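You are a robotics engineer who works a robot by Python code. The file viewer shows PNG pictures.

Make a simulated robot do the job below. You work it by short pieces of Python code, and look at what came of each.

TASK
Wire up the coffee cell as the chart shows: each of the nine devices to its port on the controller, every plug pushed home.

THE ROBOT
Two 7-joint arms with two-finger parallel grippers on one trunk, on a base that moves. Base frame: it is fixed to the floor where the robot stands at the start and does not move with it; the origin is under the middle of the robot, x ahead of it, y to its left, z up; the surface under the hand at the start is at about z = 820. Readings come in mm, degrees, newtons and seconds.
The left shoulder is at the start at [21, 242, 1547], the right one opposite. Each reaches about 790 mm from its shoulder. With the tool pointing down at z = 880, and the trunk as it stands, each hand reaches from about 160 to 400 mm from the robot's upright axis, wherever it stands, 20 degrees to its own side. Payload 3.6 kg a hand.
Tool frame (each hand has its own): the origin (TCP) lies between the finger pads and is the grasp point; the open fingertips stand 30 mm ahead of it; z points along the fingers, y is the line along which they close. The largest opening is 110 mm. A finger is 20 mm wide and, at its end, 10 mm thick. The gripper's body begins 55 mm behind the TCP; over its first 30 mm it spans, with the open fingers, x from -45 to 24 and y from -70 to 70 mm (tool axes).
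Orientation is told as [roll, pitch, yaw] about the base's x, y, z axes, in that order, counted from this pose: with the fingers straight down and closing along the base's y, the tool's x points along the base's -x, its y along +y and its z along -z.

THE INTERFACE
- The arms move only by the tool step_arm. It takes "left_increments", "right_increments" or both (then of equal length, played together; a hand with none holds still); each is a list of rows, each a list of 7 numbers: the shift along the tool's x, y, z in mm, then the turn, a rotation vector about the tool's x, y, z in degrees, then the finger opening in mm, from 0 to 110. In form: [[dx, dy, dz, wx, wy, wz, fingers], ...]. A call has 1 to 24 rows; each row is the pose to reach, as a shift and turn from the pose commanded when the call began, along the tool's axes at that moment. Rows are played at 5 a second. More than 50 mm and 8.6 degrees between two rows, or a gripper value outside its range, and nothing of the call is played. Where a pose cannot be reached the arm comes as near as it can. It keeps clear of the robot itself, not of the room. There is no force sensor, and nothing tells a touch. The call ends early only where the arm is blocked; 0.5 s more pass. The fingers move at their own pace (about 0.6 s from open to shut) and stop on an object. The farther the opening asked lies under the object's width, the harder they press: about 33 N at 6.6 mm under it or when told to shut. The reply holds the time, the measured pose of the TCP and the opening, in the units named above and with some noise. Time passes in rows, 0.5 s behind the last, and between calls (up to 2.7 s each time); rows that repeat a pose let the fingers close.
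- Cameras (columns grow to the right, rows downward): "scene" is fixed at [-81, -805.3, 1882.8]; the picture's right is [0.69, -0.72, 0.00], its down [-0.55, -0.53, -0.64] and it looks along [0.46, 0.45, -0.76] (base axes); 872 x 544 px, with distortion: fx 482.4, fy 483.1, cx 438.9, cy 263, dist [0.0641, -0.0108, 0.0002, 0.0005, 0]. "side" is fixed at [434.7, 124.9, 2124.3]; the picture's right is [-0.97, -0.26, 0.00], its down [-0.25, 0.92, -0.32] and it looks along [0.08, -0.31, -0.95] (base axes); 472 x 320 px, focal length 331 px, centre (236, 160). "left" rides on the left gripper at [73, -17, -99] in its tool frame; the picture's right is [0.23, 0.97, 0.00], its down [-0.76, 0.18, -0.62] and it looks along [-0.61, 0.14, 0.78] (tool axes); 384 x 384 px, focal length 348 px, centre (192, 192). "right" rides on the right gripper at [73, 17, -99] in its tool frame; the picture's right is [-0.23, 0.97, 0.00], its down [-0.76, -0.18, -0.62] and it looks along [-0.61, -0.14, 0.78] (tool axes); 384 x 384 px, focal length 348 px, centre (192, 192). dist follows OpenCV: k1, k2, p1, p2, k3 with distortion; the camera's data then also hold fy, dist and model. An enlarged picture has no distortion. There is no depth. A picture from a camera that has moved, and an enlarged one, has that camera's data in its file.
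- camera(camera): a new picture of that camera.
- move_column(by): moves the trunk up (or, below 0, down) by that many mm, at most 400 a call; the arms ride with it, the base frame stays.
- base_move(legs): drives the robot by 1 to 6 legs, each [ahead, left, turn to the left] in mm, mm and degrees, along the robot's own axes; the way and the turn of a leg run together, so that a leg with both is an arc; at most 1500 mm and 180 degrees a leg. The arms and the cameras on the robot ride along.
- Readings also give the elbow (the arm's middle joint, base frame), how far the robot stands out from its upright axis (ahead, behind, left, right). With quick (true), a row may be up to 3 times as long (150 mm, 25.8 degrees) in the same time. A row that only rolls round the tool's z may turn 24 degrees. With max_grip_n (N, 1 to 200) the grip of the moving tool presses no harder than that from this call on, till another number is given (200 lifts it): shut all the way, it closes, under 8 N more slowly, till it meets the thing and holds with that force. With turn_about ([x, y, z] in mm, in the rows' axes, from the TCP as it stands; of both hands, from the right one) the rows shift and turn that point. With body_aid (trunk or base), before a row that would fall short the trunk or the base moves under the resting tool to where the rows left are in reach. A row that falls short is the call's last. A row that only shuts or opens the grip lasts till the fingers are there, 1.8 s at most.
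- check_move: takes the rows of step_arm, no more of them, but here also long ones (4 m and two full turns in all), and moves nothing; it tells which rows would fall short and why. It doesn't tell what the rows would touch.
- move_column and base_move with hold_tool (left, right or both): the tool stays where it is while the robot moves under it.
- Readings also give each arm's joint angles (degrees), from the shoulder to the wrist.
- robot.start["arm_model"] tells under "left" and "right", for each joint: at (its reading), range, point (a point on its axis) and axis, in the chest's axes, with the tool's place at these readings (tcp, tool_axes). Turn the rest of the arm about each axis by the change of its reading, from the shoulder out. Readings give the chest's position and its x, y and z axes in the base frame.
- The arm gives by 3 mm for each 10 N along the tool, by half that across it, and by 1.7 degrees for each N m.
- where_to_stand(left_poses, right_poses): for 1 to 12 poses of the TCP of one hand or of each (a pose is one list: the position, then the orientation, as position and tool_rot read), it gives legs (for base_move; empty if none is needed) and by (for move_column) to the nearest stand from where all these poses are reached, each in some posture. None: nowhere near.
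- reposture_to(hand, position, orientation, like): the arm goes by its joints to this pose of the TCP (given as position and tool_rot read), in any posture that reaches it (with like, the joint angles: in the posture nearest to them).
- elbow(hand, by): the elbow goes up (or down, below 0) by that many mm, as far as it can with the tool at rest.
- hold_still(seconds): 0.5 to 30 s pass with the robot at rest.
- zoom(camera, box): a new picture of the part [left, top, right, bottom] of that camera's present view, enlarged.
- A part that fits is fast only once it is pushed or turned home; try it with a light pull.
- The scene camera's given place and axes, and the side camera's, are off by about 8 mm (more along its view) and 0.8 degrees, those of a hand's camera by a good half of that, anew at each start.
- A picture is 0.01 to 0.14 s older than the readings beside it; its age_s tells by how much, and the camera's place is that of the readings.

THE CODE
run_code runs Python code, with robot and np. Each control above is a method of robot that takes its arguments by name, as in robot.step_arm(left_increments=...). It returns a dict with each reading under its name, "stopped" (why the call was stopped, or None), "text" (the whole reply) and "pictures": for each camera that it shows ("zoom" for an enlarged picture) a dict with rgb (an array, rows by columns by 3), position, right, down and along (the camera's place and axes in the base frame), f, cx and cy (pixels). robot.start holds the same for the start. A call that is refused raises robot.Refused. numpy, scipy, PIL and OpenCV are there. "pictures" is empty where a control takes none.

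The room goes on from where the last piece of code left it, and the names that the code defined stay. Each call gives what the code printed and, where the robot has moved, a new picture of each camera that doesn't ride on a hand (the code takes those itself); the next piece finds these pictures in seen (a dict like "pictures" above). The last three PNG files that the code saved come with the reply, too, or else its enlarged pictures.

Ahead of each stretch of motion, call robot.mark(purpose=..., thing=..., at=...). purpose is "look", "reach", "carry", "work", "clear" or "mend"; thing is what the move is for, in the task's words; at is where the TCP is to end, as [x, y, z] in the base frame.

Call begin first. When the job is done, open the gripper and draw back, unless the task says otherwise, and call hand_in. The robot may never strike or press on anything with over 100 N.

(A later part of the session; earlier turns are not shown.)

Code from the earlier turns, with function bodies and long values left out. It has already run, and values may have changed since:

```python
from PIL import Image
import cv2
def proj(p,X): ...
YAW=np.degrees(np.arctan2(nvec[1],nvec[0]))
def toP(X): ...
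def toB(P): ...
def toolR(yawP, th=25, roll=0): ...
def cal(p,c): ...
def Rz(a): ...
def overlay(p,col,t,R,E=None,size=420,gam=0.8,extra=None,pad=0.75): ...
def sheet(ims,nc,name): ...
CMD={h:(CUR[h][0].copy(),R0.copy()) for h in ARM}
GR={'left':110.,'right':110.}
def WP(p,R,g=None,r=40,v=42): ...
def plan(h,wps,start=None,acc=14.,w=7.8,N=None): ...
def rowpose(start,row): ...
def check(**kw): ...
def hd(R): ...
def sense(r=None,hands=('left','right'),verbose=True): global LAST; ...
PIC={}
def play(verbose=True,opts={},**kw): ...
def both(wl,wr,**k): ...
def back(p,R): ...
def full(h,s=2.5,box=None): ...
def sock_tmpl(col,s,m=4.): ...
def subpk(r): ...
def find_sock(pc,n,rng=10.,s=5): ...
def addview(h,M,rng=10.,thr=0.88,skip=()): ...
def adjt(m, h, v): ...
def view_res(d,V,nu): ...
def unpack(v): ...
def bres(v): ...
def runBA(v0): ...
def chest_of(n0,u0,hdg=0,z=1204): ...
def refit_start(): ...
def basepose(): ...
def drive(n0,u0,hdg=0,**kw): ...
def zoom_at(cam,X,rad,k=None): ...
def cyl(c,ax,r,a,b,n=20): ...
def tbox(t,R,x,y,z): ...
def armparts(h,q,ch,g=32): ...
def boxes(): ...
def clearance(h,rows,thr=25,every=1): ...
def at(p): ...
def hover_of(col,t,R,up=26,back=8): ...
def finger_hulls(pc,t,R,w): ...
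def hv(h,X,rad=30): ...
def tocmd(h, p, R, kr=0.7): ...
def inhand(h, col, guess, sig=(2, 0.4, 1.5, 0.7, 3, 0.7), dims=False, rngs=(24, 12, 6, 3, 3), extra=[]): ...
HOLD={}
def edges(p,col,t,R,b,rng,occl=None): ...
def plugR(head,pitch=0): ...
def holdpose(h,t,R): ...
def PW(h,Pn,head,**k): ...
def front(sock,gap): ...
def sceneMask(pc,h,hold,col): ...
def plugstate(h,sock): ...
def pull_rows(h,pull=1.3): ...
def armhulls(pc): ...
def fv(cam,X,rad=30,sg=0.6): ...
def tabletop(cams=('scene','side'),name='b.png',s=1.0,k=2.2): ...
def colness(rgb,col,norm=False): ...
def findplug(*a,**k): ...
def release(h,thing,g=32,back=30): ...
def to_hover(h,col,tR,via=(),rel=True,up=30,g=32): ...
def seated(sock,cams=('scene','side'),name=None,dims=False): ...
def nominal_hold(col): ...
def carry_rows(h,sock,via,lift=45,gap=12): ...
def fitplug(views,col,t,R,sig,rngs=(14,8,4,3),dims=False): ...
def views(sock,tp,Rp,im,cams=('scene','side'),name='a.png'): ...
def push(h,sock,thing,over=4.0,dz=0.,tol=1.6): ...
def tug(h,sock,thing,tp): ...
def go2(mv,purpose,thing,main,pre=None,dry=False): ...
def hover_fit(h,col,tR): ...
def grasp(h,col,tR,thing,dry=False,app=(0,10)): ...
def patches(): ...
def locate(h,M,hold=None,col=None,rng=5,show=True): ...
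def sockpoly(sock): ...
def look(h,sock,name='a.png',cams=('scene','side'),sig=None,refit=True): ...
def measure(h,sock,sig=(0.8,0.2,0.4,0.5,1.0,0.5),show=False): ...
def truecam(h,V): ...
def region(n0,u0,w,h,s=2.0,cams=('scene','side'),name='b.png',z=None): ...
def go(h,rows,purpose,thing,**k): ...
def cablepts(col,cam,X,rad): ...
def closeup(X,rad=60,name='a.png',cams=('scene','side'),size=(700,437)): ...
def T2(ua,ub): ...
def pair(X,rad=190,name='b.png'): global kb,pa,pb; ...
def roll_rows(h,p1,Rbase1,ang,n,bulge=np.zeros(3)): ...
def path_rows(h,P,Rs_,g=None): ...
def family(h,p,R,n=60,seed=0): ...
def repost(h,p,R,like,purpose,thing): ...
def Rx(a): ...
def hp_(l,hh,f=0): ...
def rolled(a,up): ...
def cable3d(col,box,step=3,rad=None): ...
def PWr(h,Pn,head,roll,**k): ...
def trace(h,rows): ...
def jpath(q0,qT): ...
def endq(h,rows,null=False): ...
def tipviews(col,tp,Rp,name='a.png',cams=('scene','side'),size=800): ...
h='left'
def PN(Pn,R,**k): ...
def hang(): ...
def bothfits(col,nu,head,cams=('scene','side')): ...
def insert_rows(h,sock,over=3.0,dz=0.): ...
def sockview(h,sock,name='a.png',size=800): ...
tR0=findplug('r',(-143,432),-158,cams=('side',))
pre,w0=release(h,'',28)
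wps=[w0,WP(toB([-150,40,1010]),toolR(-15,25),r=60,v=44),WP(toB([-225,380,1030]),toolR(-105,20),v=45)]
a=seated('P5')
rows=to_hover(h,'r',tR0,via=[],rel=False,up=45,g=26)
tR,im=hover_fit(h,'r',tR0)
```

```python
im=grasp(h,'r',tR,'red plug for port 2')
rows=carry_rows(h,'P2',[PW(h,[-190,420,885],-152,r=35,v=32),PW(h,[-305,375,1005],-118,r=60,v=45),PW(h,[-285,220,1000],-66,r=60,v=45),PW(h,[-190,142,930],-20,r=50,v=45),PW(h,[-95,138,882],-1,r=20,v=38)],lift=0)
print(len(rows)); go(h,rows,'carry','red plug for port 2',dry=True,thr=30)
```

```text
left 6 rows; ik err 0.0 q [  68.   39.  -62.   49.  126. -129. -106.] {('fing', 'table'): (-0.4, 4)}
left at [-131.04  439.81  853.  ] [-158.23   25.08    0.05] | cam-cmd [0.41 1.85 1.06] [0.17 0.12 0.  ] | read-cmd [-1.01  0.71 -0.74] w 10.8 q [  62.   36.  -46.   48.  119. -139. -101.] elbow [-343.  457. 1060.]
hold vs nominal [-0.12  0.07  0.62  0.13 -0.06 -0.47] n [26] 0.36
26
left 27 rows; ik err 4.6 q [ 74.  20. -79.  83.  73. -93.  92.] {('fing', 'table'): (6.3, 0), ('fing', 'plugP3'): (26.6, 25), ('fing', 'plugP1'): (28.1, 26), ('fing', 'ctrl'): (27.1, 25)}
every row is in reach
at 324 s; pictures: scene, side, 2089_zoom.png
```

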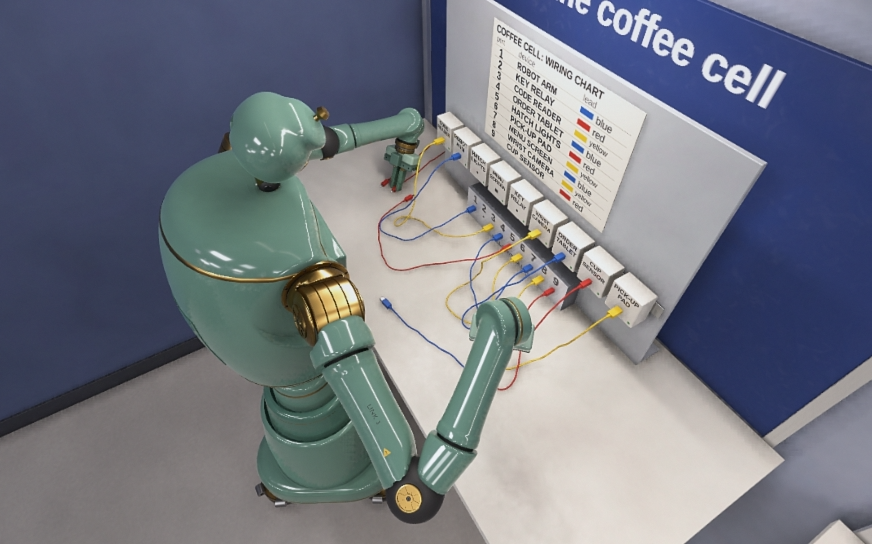

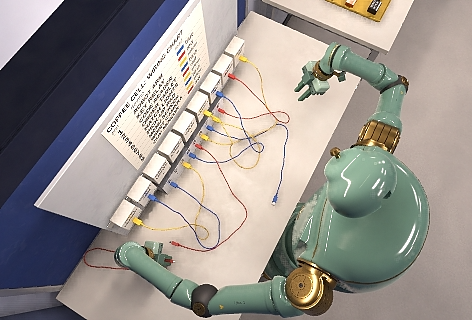

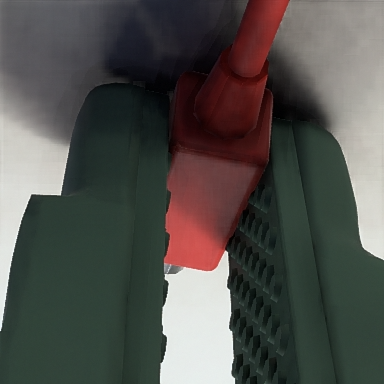

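```python
rows=plan(h,[PW(h,[-190,420,885],-152,r=35,v=32),PW(h,[-300,375,1010],-118,r=60,v=45),PW(h,[-275,195,1005],-60,v=45)])
go(h,rows,'carry','red plug for port 2',settle=False,thr=30)
pair(toB([-150,360,870]),220,'b.png')
```

```text
left 16 rows; ik err 17.7 q [ 83.  64. -74. 142. 106. -87.  46.] {('fing', 'table'): (6.3, 0)}
left at [-287.1   217.14 1030.44] [-59.42  24.98   0.19] | cam-cmd [ 1.42 -2.   -1.1 ] [ 0.04 -0.3   0.19] | read-cmd [-0.35 -3.27 -1.64] w 10.7 q [ 68.  61. -58. 144. 108. -98.  49.] elbow [-407.  555. 1130.]
at 327 s; pictures: scene, side, b.png
```

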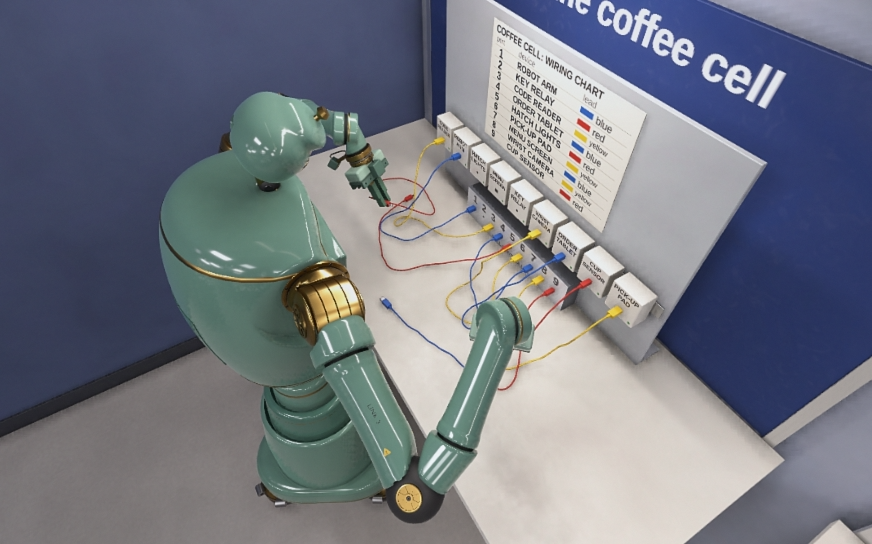

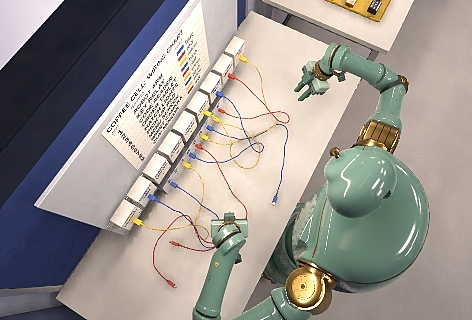

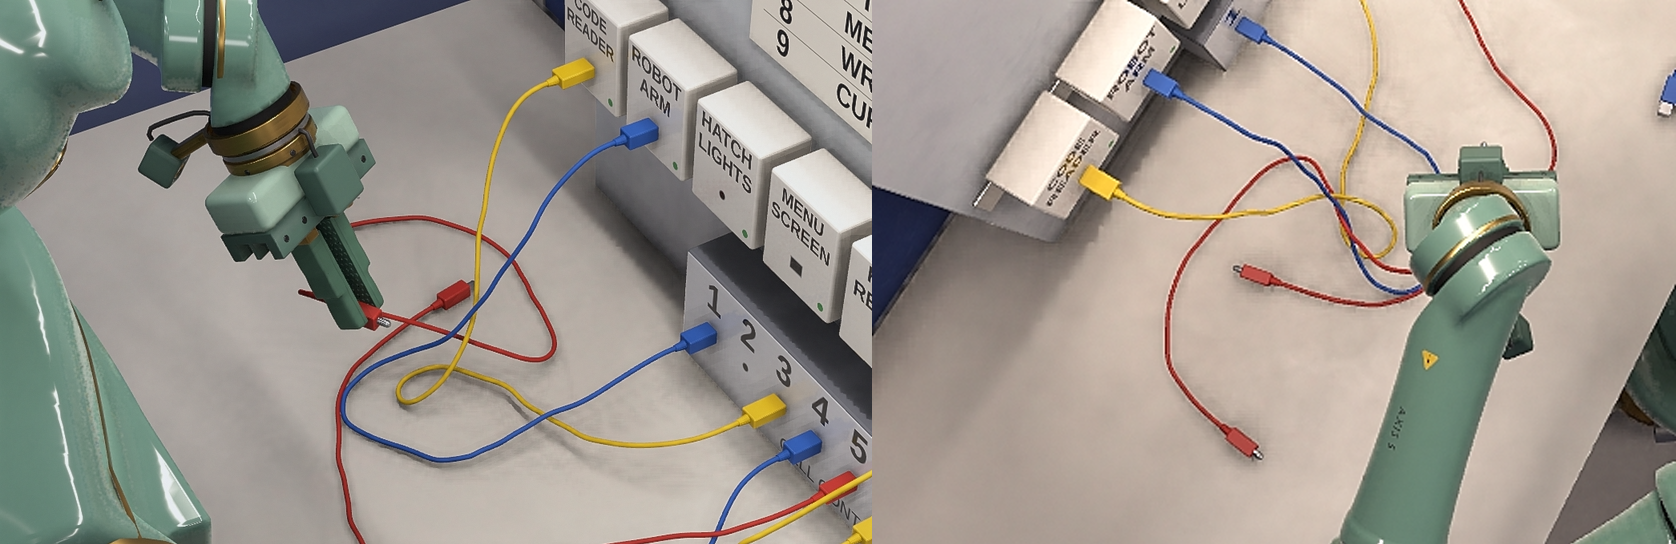

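```python
tabletop()
```

```text
at 327 s; pictures: b.png
```

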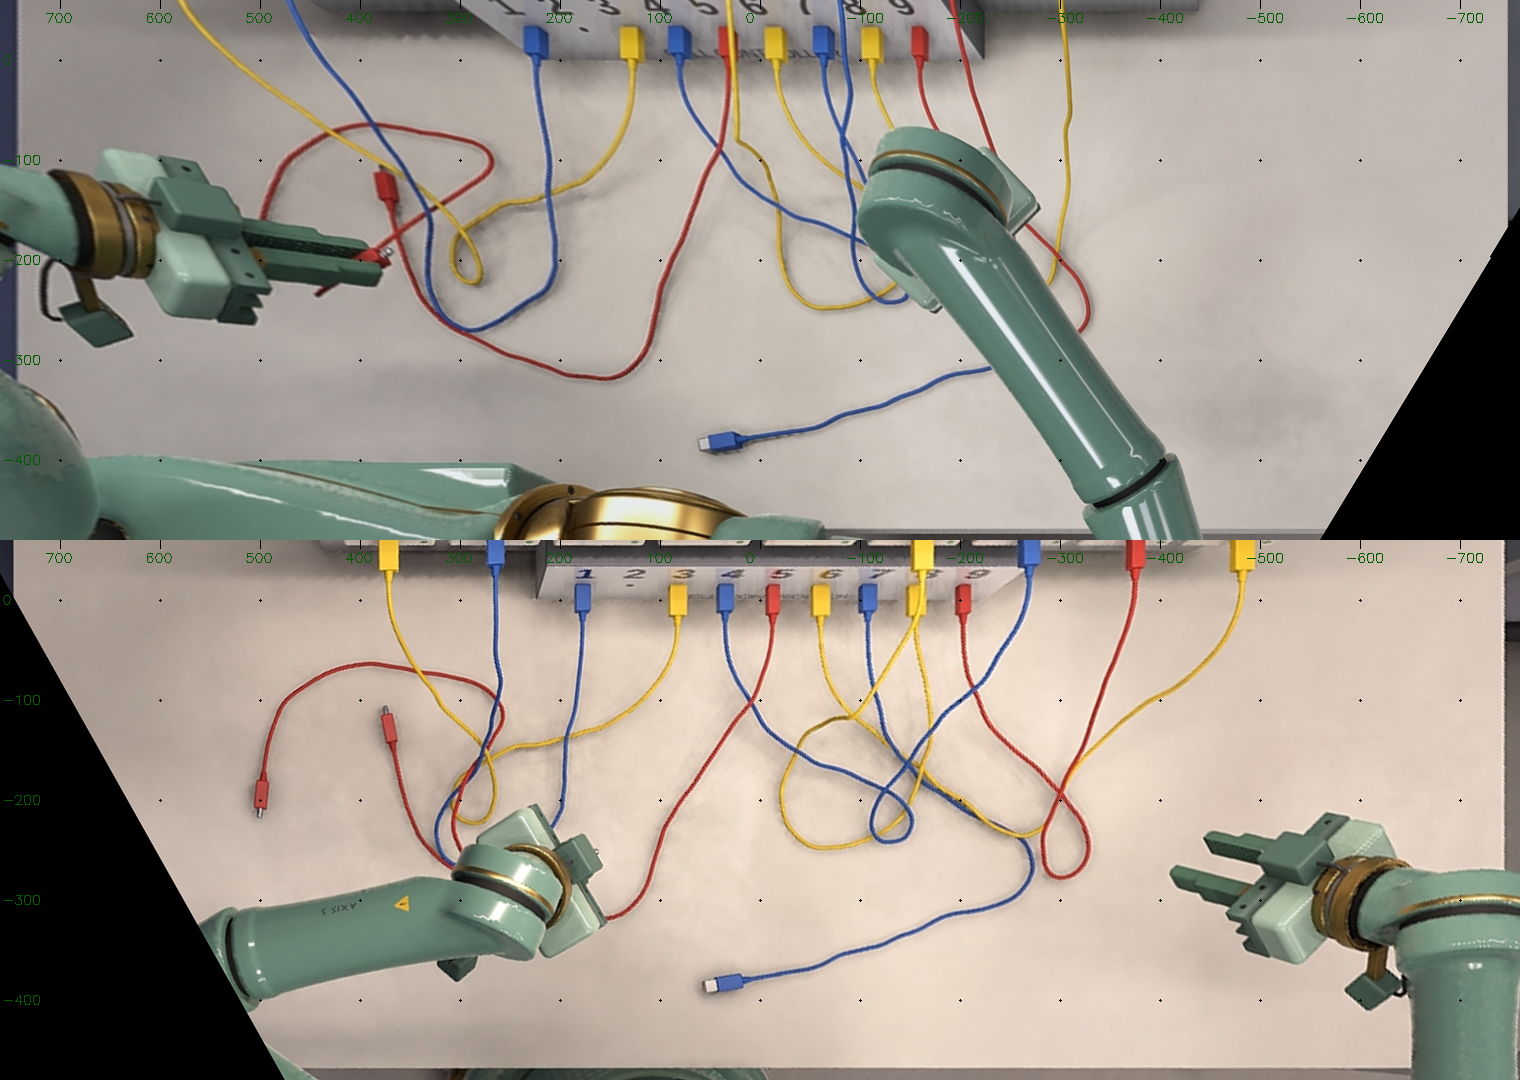

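```python
pair(toB([-160,290,880]),170,'a.png')
```

```text
at 327 s; pictures: a.png
```

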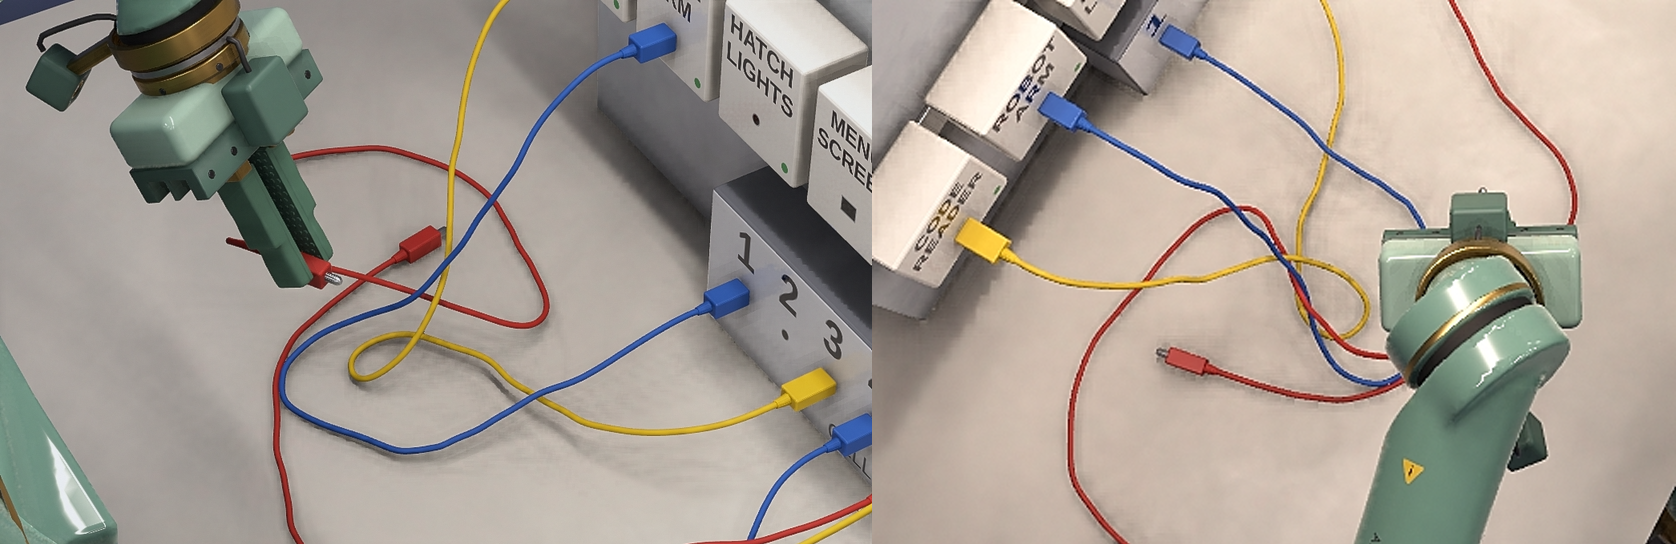

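```python
pair(toB([-160,285,865]),70,'a.png')
for col in 'ryb':
    G=cable3d(col,((-330,-40),(220,400),(820,1040)),step=3)
    print(col,len(G))
    globals()['G_'+col]=G
im=np.full((900,1500,3),255,np.uint8)
cc={'r':(220,0,0),'y':(200,170,0),'b':(0,0,220)}
for col in 'ryb':
    G=globals()['G_'+col]
    for n,u,z in G:
        cv2.circle(im,(int((420-u)*2.4),int(-n*2.4)),1,cc[col],-1)
        cv2.circle(im,(int(560+(n+340)*2.4),int((1060-z)*1.8)),1,cc[col],-1)
        cv2.circle(im,(int(560+(420-u)*2.4),int(450+(1060-z)*1.8)),1,cc[col],-1)
Image.fromarray(im).save('b.png')
```

```text
r 2011
y 1345
b 314
at 327 s; pictures: a.png, b.png
```

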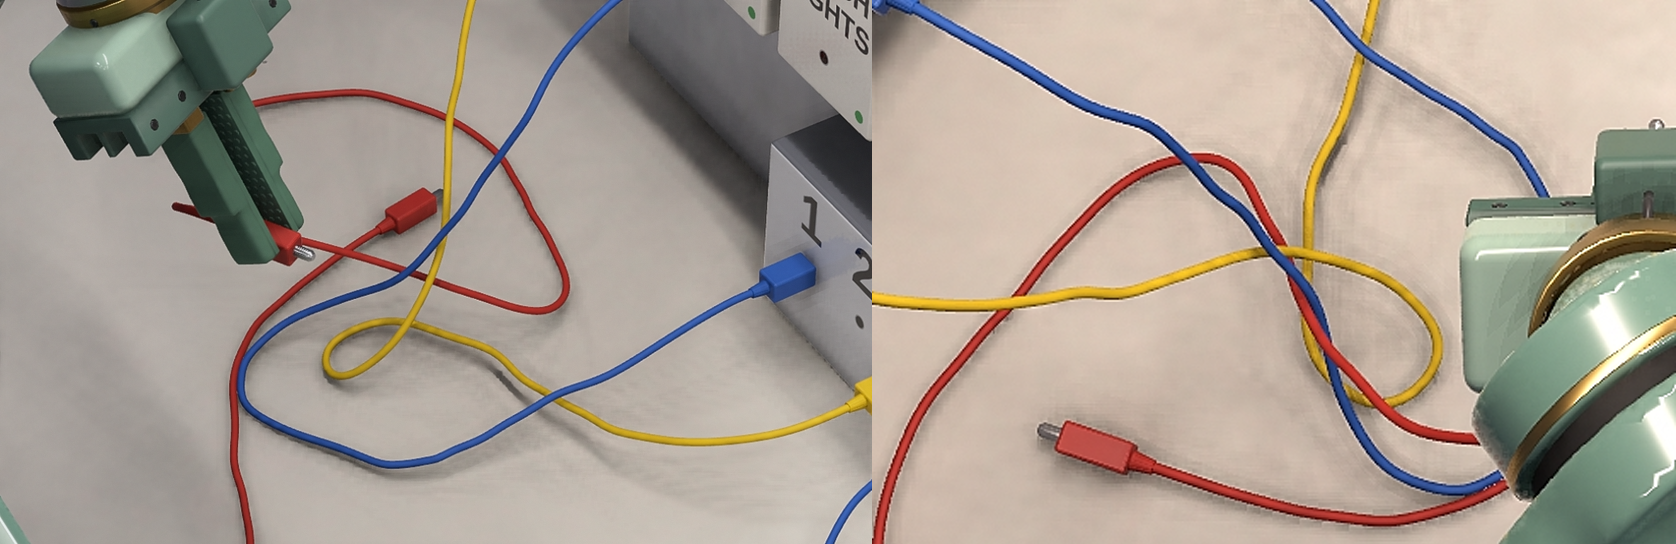

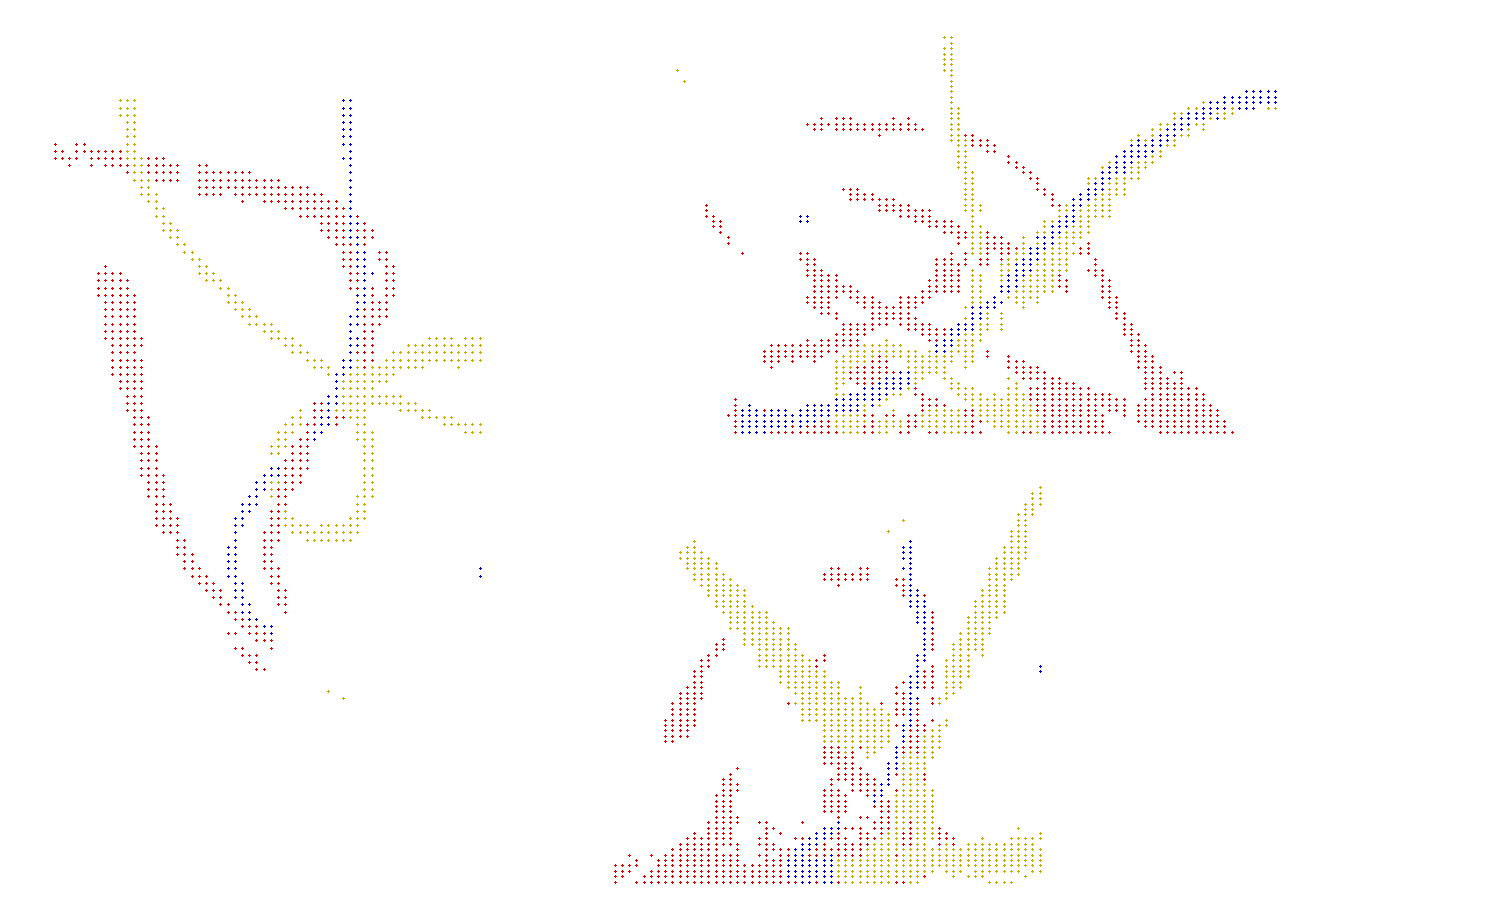

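```python
h='left'
rows=carry_rows('left','P2',[PW(h,[-200,135,935],-20,r=50,v=45),PW(h,[-95,138,882],-1,r=20,v=38)],lift=0)
print(len(rows))
go(h,rows,'carry','red lead plug for port 2')
tp,Rp=look(h,'P2')
```

```text
14
left 15 rows; ik err 16.8 q [ 73.  20. -77.  83.  73. -94.  92.] {}
left at [-47.12 137.9  899.11] [ 0.79 25.21 -0.04] | cam-cmd [ 1.73  0.62 -0.11] [ 0.03 -0.28  0.3 ] | read-cmd [ 2.17 -0.03 -1.22] w 10.7 q [ 70.  19. -72.  83.  71. -97.  90.] elbow [-301.  371. 1064.]
locate [('P3d', 0.98), ('txt4', 0.94), ('txt5', 0.95)] shift(n,u,z) [-1.15  0.21  0.48] [0.02 0.07 0.02] sd [0.43 0.22 0.21] res 0.4
in-hand change [-0.21 -0.03 -0.12  0.05 -0.31 -0.12] n [30] med 0.22
P2 front-socket [-20.87   0.83   2.43] tip [-11.37   0.87   2.52] yaw,pitch(up),roll [0.21 0.5  0.15] | est-cmd [0.38 1.24 0.37]
at 331 s; pictures: scene, side, a.png
```

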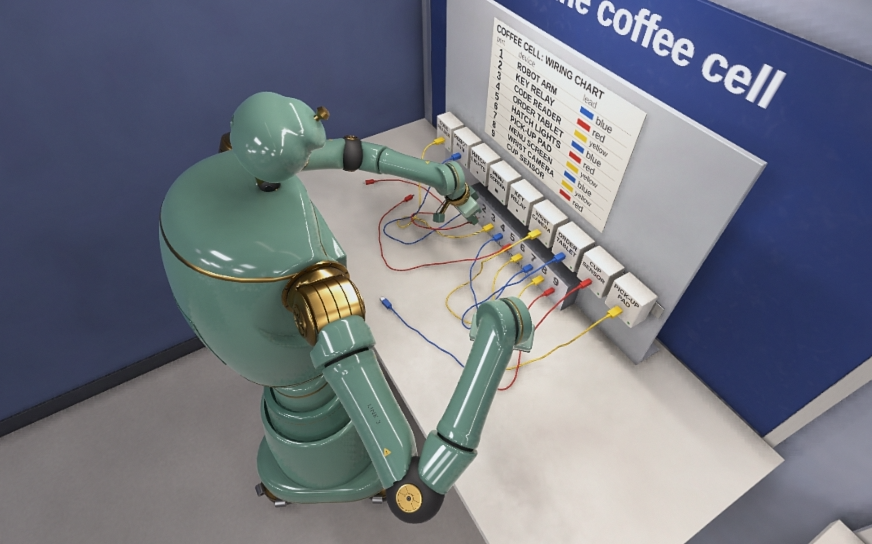

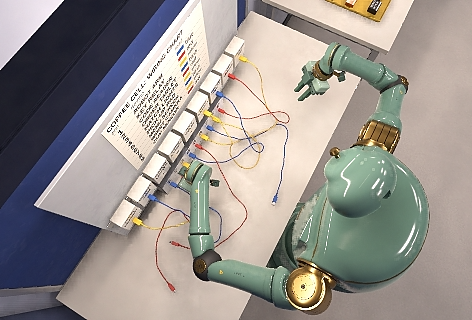

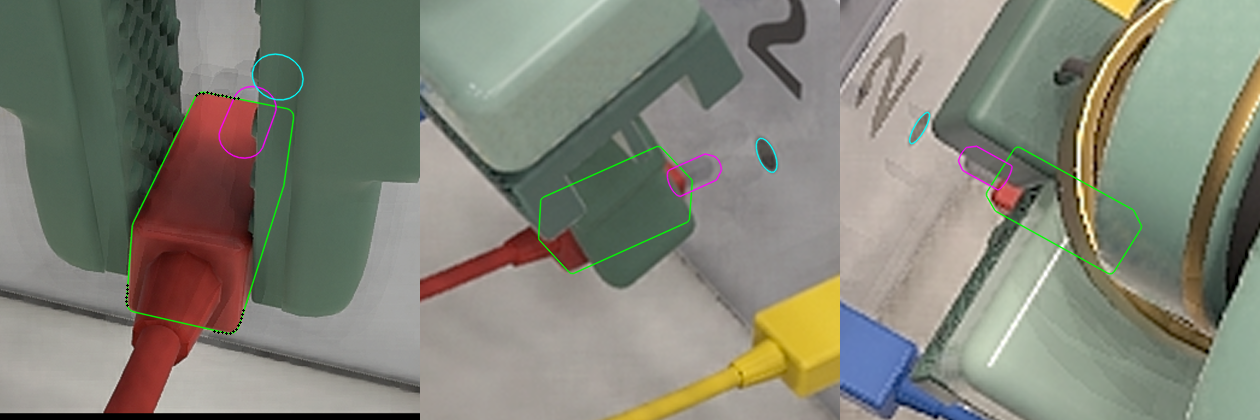

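```python
tipviews('r',tp,Rp,'a.png'); sockview(h,'P2','b.png')
print(HOLD[h])
```

```text
px per mm (u,z) 18.081667474836816 15.978869788885694
(array([-13.53,   0.05,  35.7 ]), array([[-0.91, -0.01, -0.42],
       [-0.01,  1.  , -0.  ],
       [ 0.42,  0.  , -0.91]]))
at 331 s; pictures: a.png, b.png
```

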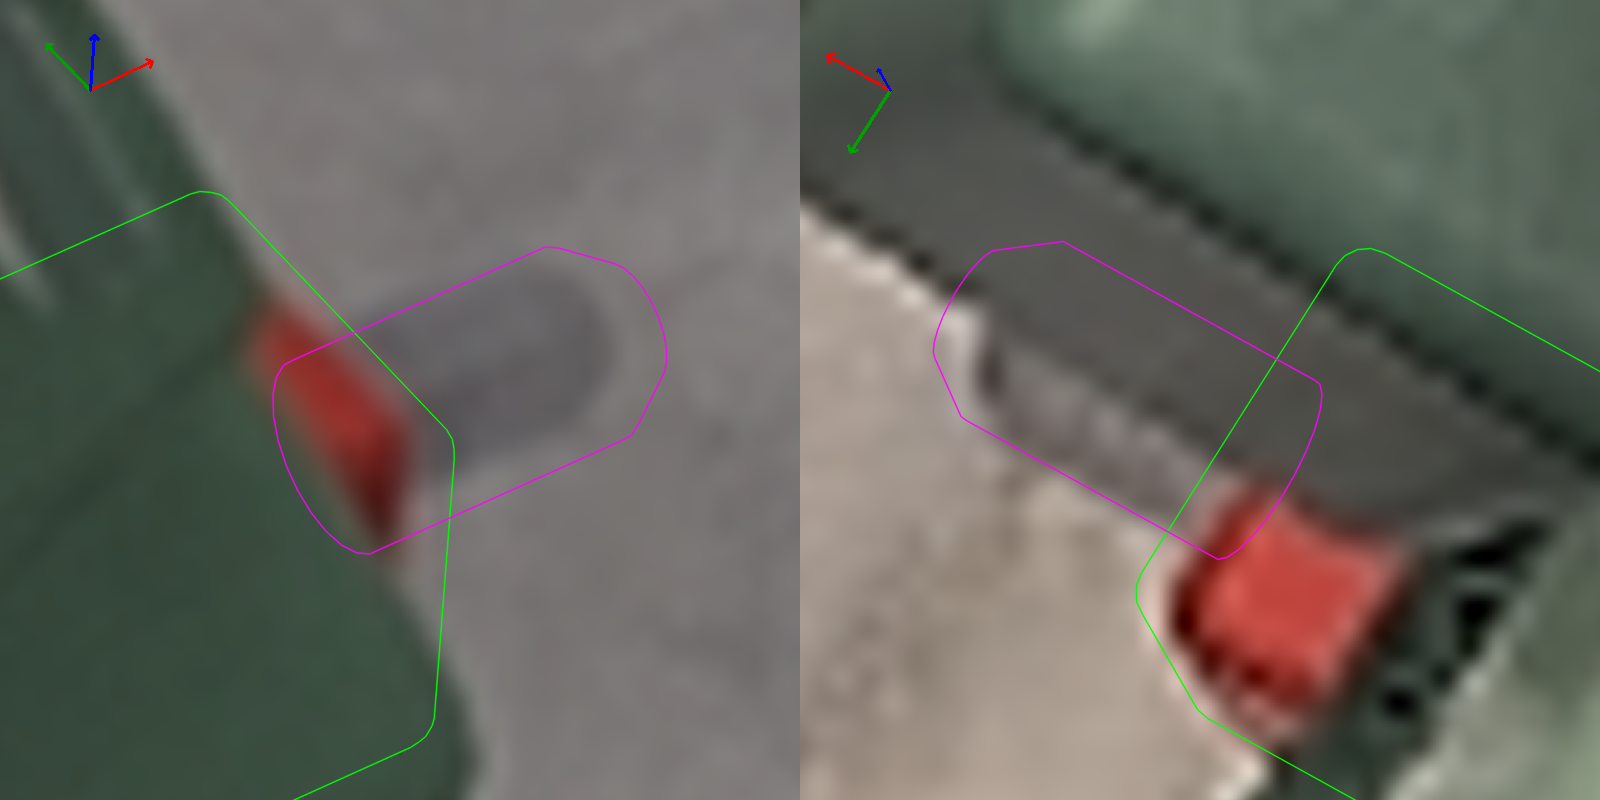

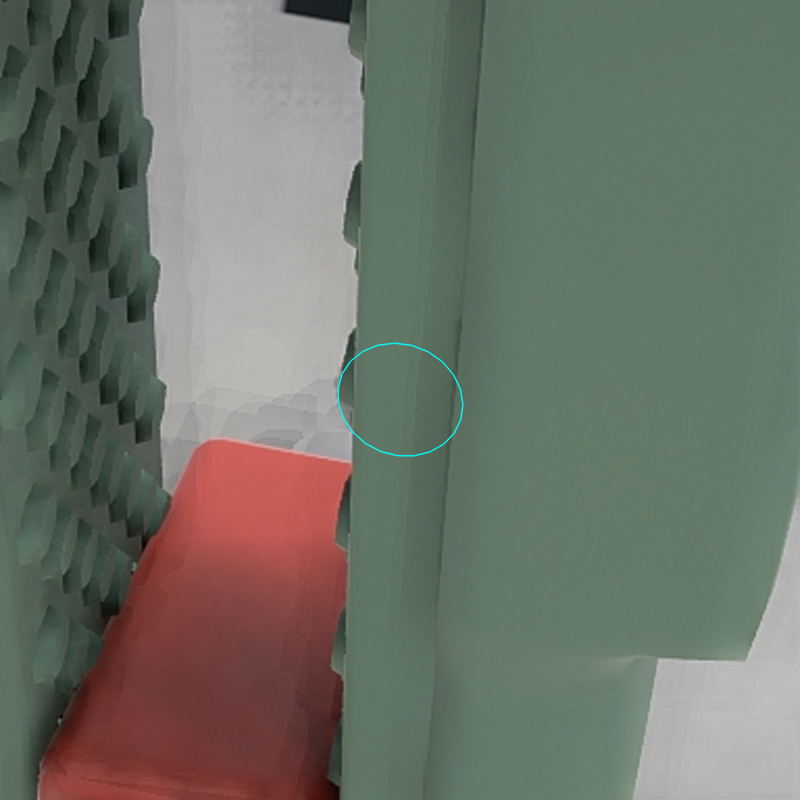

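```python
H0=HOLD[h]
HOLD[h]=(H0[0]+H0[1]@np.array([-1.1,0.1,0.5]),H0[1])
tp,Rp=plugstate(h,'P2')
ims=[]
for cam in ('scene','side'):
    z=zoom_at(cam,tp,30); pc=cal(z,cam); ims.append(overlay(pc,'r',tp+Rp[:,0]*0,Rp,None,1600,pad=1.15,extra=[(proj(pc,sockpoly('P2')),(0,255,255))]))
Image.fromarray(np.hstack([ims[0][300:1000,800:1600],ims[1][300:1000,100:900]])).save('a.png')
```

```text
P2 front-socket [-21.97   0.93   2.92] tip [-12.47   0.96   3.01] yaw,pitch(up),roll [0.21 0.5  0.15] | est-cmd [0.38 1.24 0.37]
at 331 s; pictures: a.png
```

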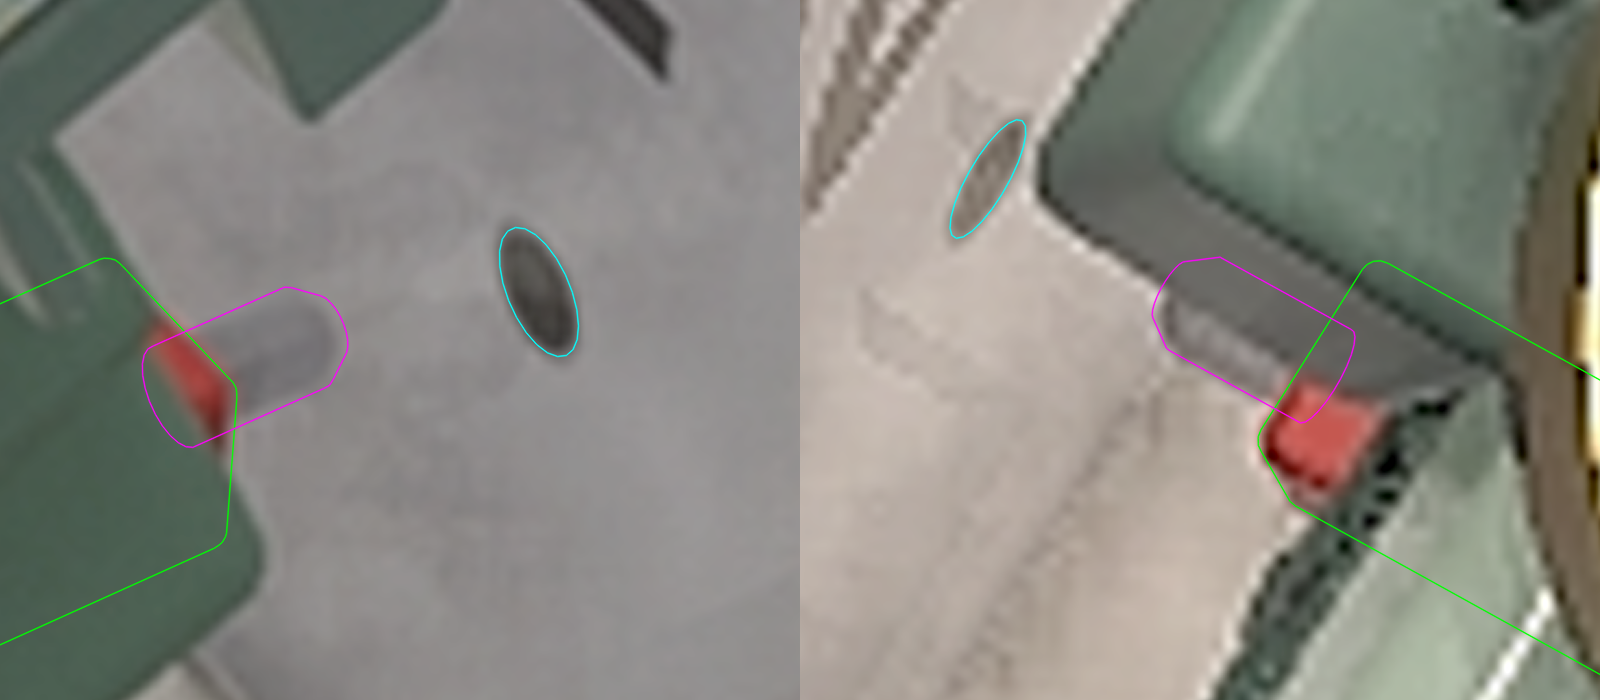

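```python
ok=push(h,'P2','red lead plug in port 2',over=5.0,dz=0.,tol=1.9); print(ok)
```

```text
left 8 rows; ik err 0.0 q [ 72.  16. -73.  74.  71. -93.  84.] {('fing', 'ctrl'): (0.2, 7)}
in-hand change [ 0.62 -0.12 -0.21 -0.07  0.26  0.21] n [30] med 0.42
P2 front-socket [ 0.79 -0.52 -0.04] tip [10.29 -0.47 -0.13] yaw,pitch(up),roll [ 0.3  -0.57  0.05] | est-cmd [-4.31  0.73  0.69]
arm gave [-4.68 -0.5   0.32]
in-hand change [ 0.61 -0.12 -0.22 -0.07  0.25  0.23] n [30] med 0.44
P2 front-socket [ 1.08 -0.65 -0.28] tip [10.58 -0.59 -0.32] yaw,pitch(up),roll [ 0.32 -0.2  -0.02] | est-cmd [ 2.    1.15 -0.04]
plug moved [ 0.29 -0.12 -0.24] arm gave [ 1.63 -0.09 -0.41]
FAST
True
at 333 s; pictures: scene, side, a.png
```

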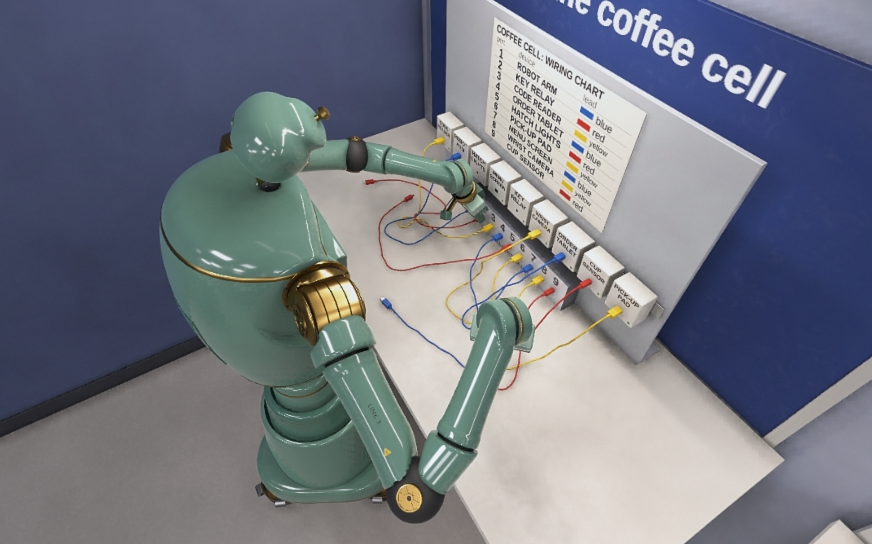

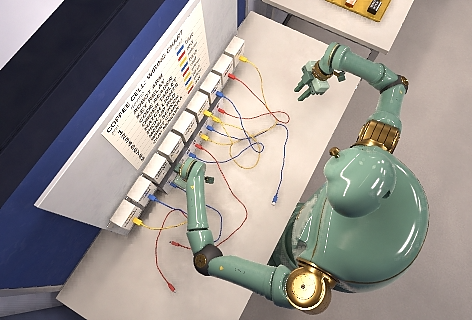

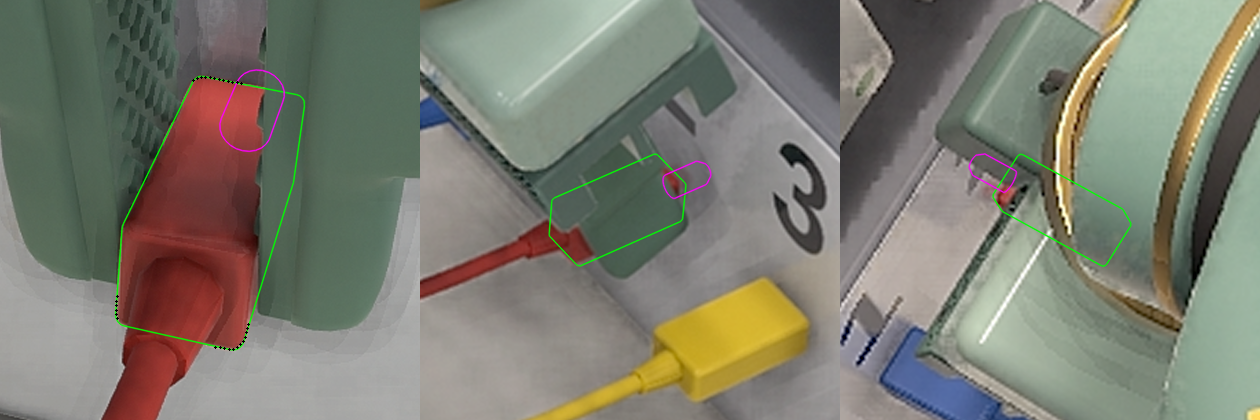

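```python
tabletop()
tR0=findplug('r',(-198,495),-175,cams=('side','scene'))
print(toP(tR0[0]), np.degrees(np.arctan2(*(Rz(-YAW)@tR0[1][:,0])[[1,0]])))
```

```text
plug front [-215.33  512.54  826.78] heading,pitch,roll [162.06   0.01   0.01] n [69, 81] med 0.2
[-215.33  512.54  826.78] 162.05925741499718
at 333 s; pictures: b.png
```

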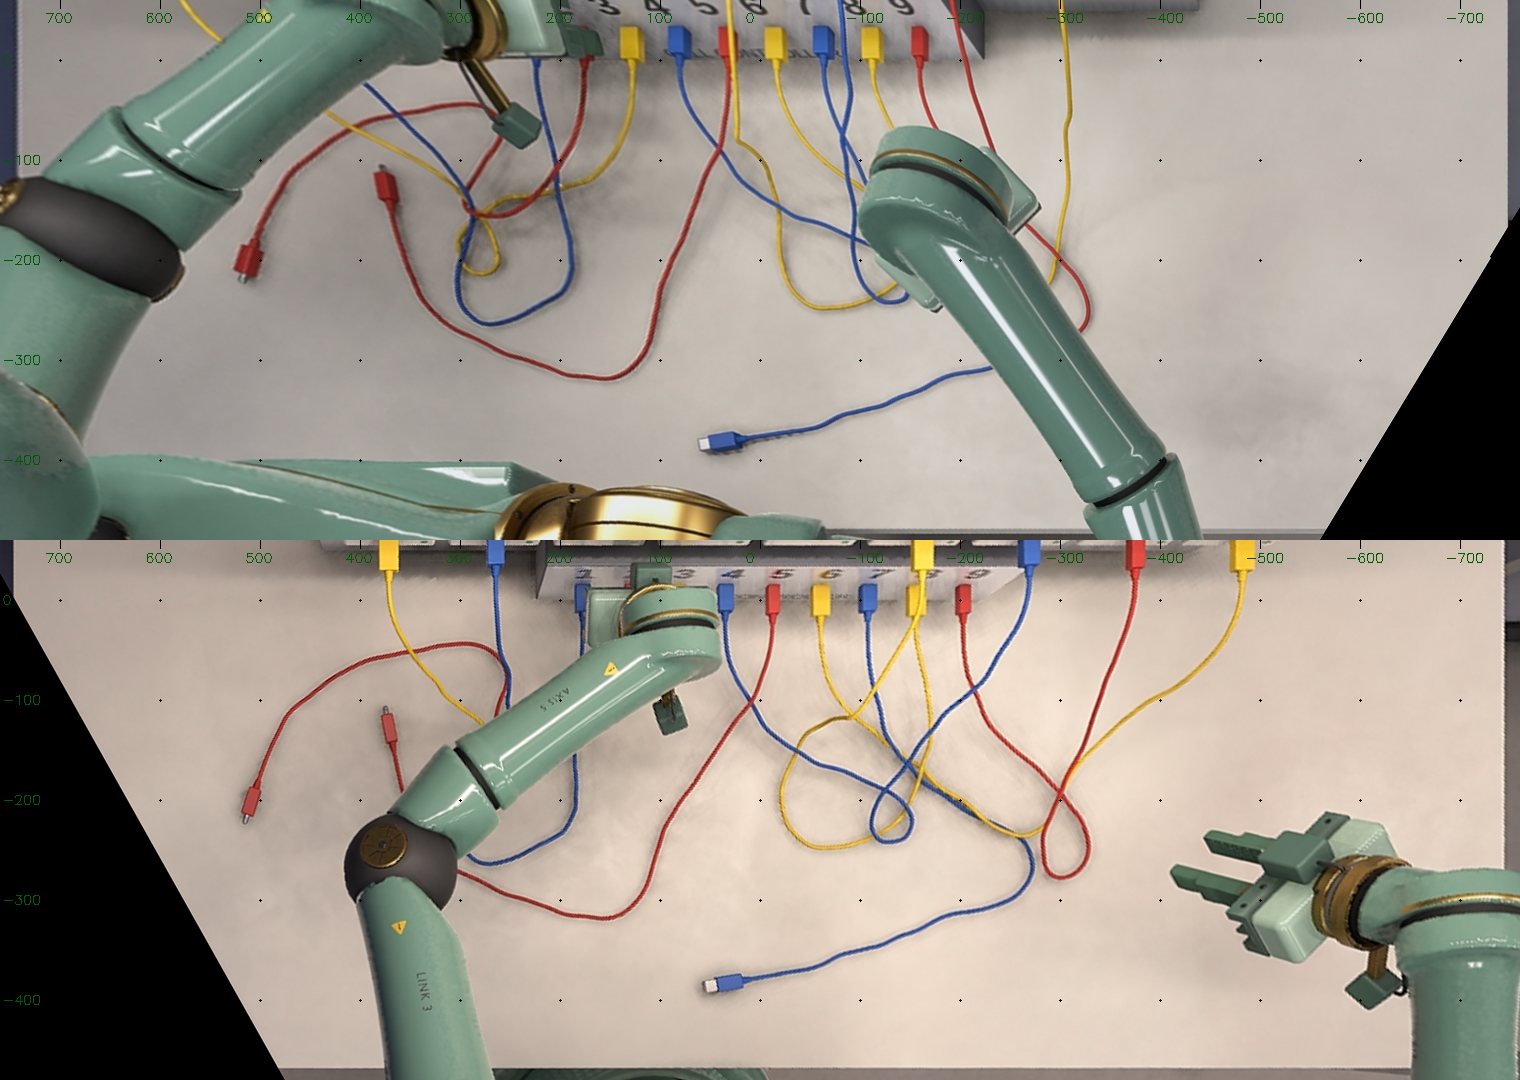

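```python
hp,hR=hover_of('r',*tR0); print(toP(hp), toP(CMD[h][0]))
```

```text
[-181.38  501.55  879.31] [-27.63 135.61 896.84]
at 333 s; pictures: none, as the robot has not moved
```

```python
g0=GR[h]
pre,w0=release(h,'',26)
mid=WP(toB([-235,330,1000]),toolR(-110),g=28,r=50,v=45)
rows1=np.vstack([pre,plan(h,[w0,WP(toB([-120,150,965]),toolR(-15),r=50,v=45),mid])])
print(len(rows1)); clearance(h,rows1,20); print(check(left=rows1[:24])[:300])
st=rowpose(CMD[h],rows1[-1])
rows2=plan(h,[WP(toB([-215,470,975]),toolR(-175),g=28,r=50,v=45),WP(hp+[0,0,25],hR,g=28,r=25),WP(hp,hR,v=22)],start=st)
print(len(rows2)); GR[h]=g0
```

```text
19
left 19 rows; ik err 0.0 q [  71.   69.  -63.  113.  137. -103.  -36.] {('bump', 'HATCH'): (15.7, 0), ('bump', 'MENU'): (15.5, 0), ('fing', 'ctrl'): (6.3, 0), ('fing', 'plugP3'): (12.1, 0), ('fing', 'plugP1'): (14.6, 0), ('fing', 'plugP2'): (-5.9, 0)}
every row is in reach
15
at 333 s; pictures: scene, side
```

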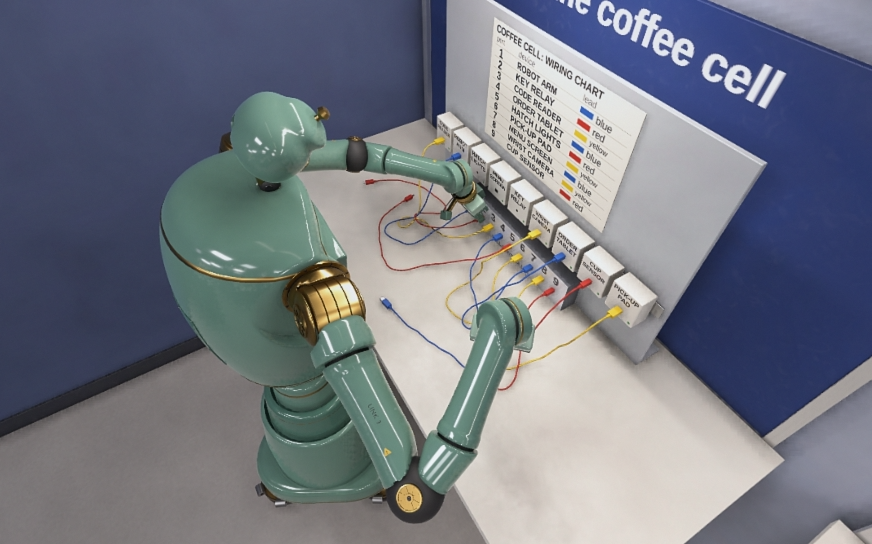

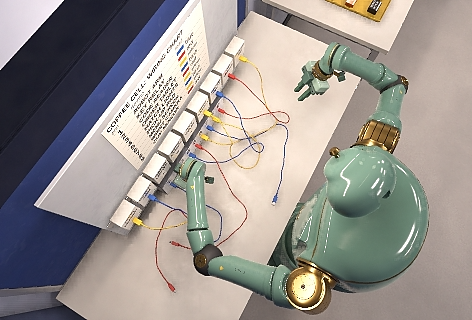

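```python
pre,w0=release(h,'',26)
rows1=np.vstack([pre,plan(h,[w0,WP(toB([-120,150,965]),toolR(-15),r=50,v=45),mid])])
go(h,rows1,'reach','red lead plug for KEY RELAY',settle=False)
rows2=plan(h,[WP(toB([-215,470,975]),toolR(-175),g=28,r=50,v=45),WP(hp+[0,0,25],hR,g=28,r=25),WP(hp,hR,v=22)])
go(h,rows2,'reach','red lead plug for KEY RELAY')
ims=seated('P2')
tR,im=hover_fit(h,'r',tR0)
sheet(ims+[im],3,'a.png')
```

```text
left 19 rows; ik err 0.0 q [  71.   69.  -63.  113.  137. -103.  -36.] {('bump', 'HATCH'): (15.7, 0), ('bump', 'MENU'): (15.5, 0), ('fing', 'ctrl'): (6.3, 0), ('fing', 'plugP3'): (12.1, 0), ('fing', 'plugP1'): (14.6, 0), ('fing', 'plugP2'): (-5.9, 0)}
left at [-235.15  330.52 1001.14] [-109.83   25.05    0.08] | cam-cmd [-0.01  0.54  1.14] [-0.08 -0.03  0.2 ] | read-cmd [ 0.34 -0.87 -1.2 ] w 28.0 q [  63.   67.  -54.  113.  137. -108.  -32.] elbow [-443.  571. 1136.]
left 16 rows; ik err 0.0 q [  75.   54.  -82.   71.  125. -126. -136.] {}
left at [-181.73  502.29  877.59] [162.74  25.39  -0.29] | cam-cmd [-0.15  0.8  -1.72] [0.44 0.18 0.55] | read-cmd [-0.08  1.56 -1.61] w 28.0 q [  64.   52.  -63.   71.  123. -138. -130.] elbow [-387.  525. 1093.]
P2 seat offset [-0.1  -0.25  0.29 -2.21  0.45  0.95 -0.   -0.   -0.  ] sd [0.16 0.17 0.25] n [95, 71]
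hover fit (plug frame) [ 0.45  0.33 -0.23 -0.09  0.04 -0.46] n [140] 0.33
at 341 s; pictures: scene, side, a.png
```

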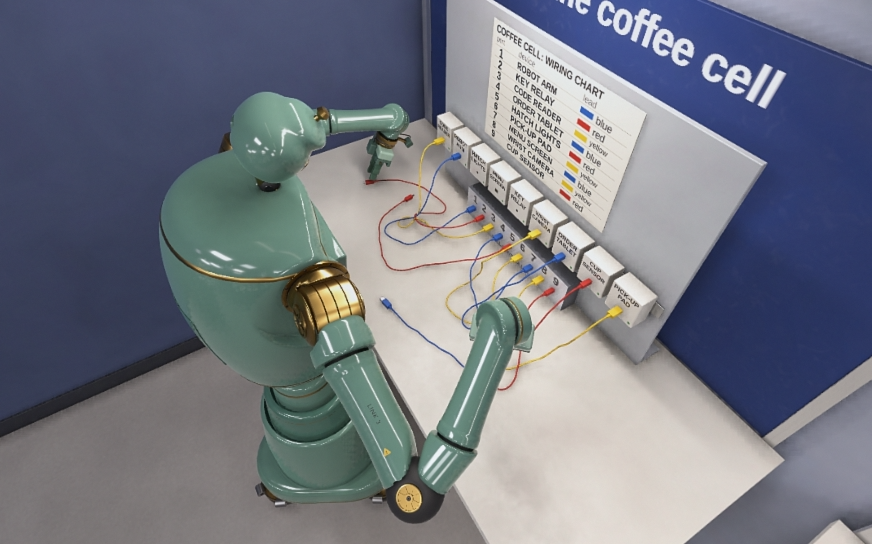

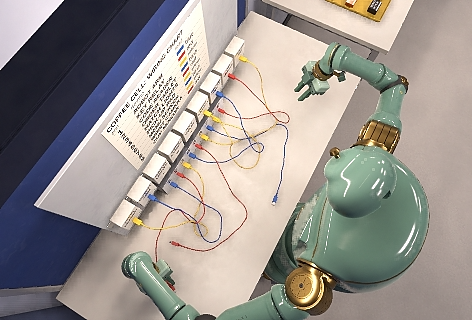

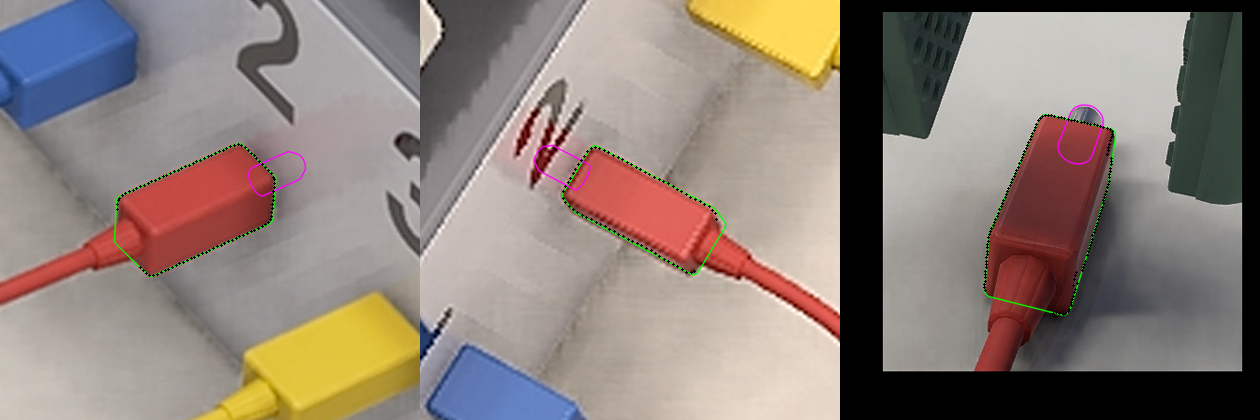

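```python
im=grasp(h,'r',tR,'red lead plug for KEY RELAY')
Image.fromarray(im).save('a.png')
pair(toB([-150,290,870]),110,'b.png')
```

```text
left 6 rows; ik err 0.0 q [  66.   53.  -72.   71.  119. -127. -138.] {('fing', 'table'): (1.3, 3)}
left at [-187.97  502.32  852.92] [161.69  24.91  -0.11] | cam-cmd [ 1.1  -0.87 -0.78] [ 0.34 -0.01  0.43] | read-cmd [ 0.01 -0.19 -0.9 ] w 11.0 q [  60.   52.  -61.   71.  118. -134. -134.] elbow [-392.  522. 1082.]
hold vs nominal [ 0.57  0.03  0.82  0.21 -0.31 -0.41] n [28] 0.46
at 343 s; pictures: scene, side, a.png, b.png
```

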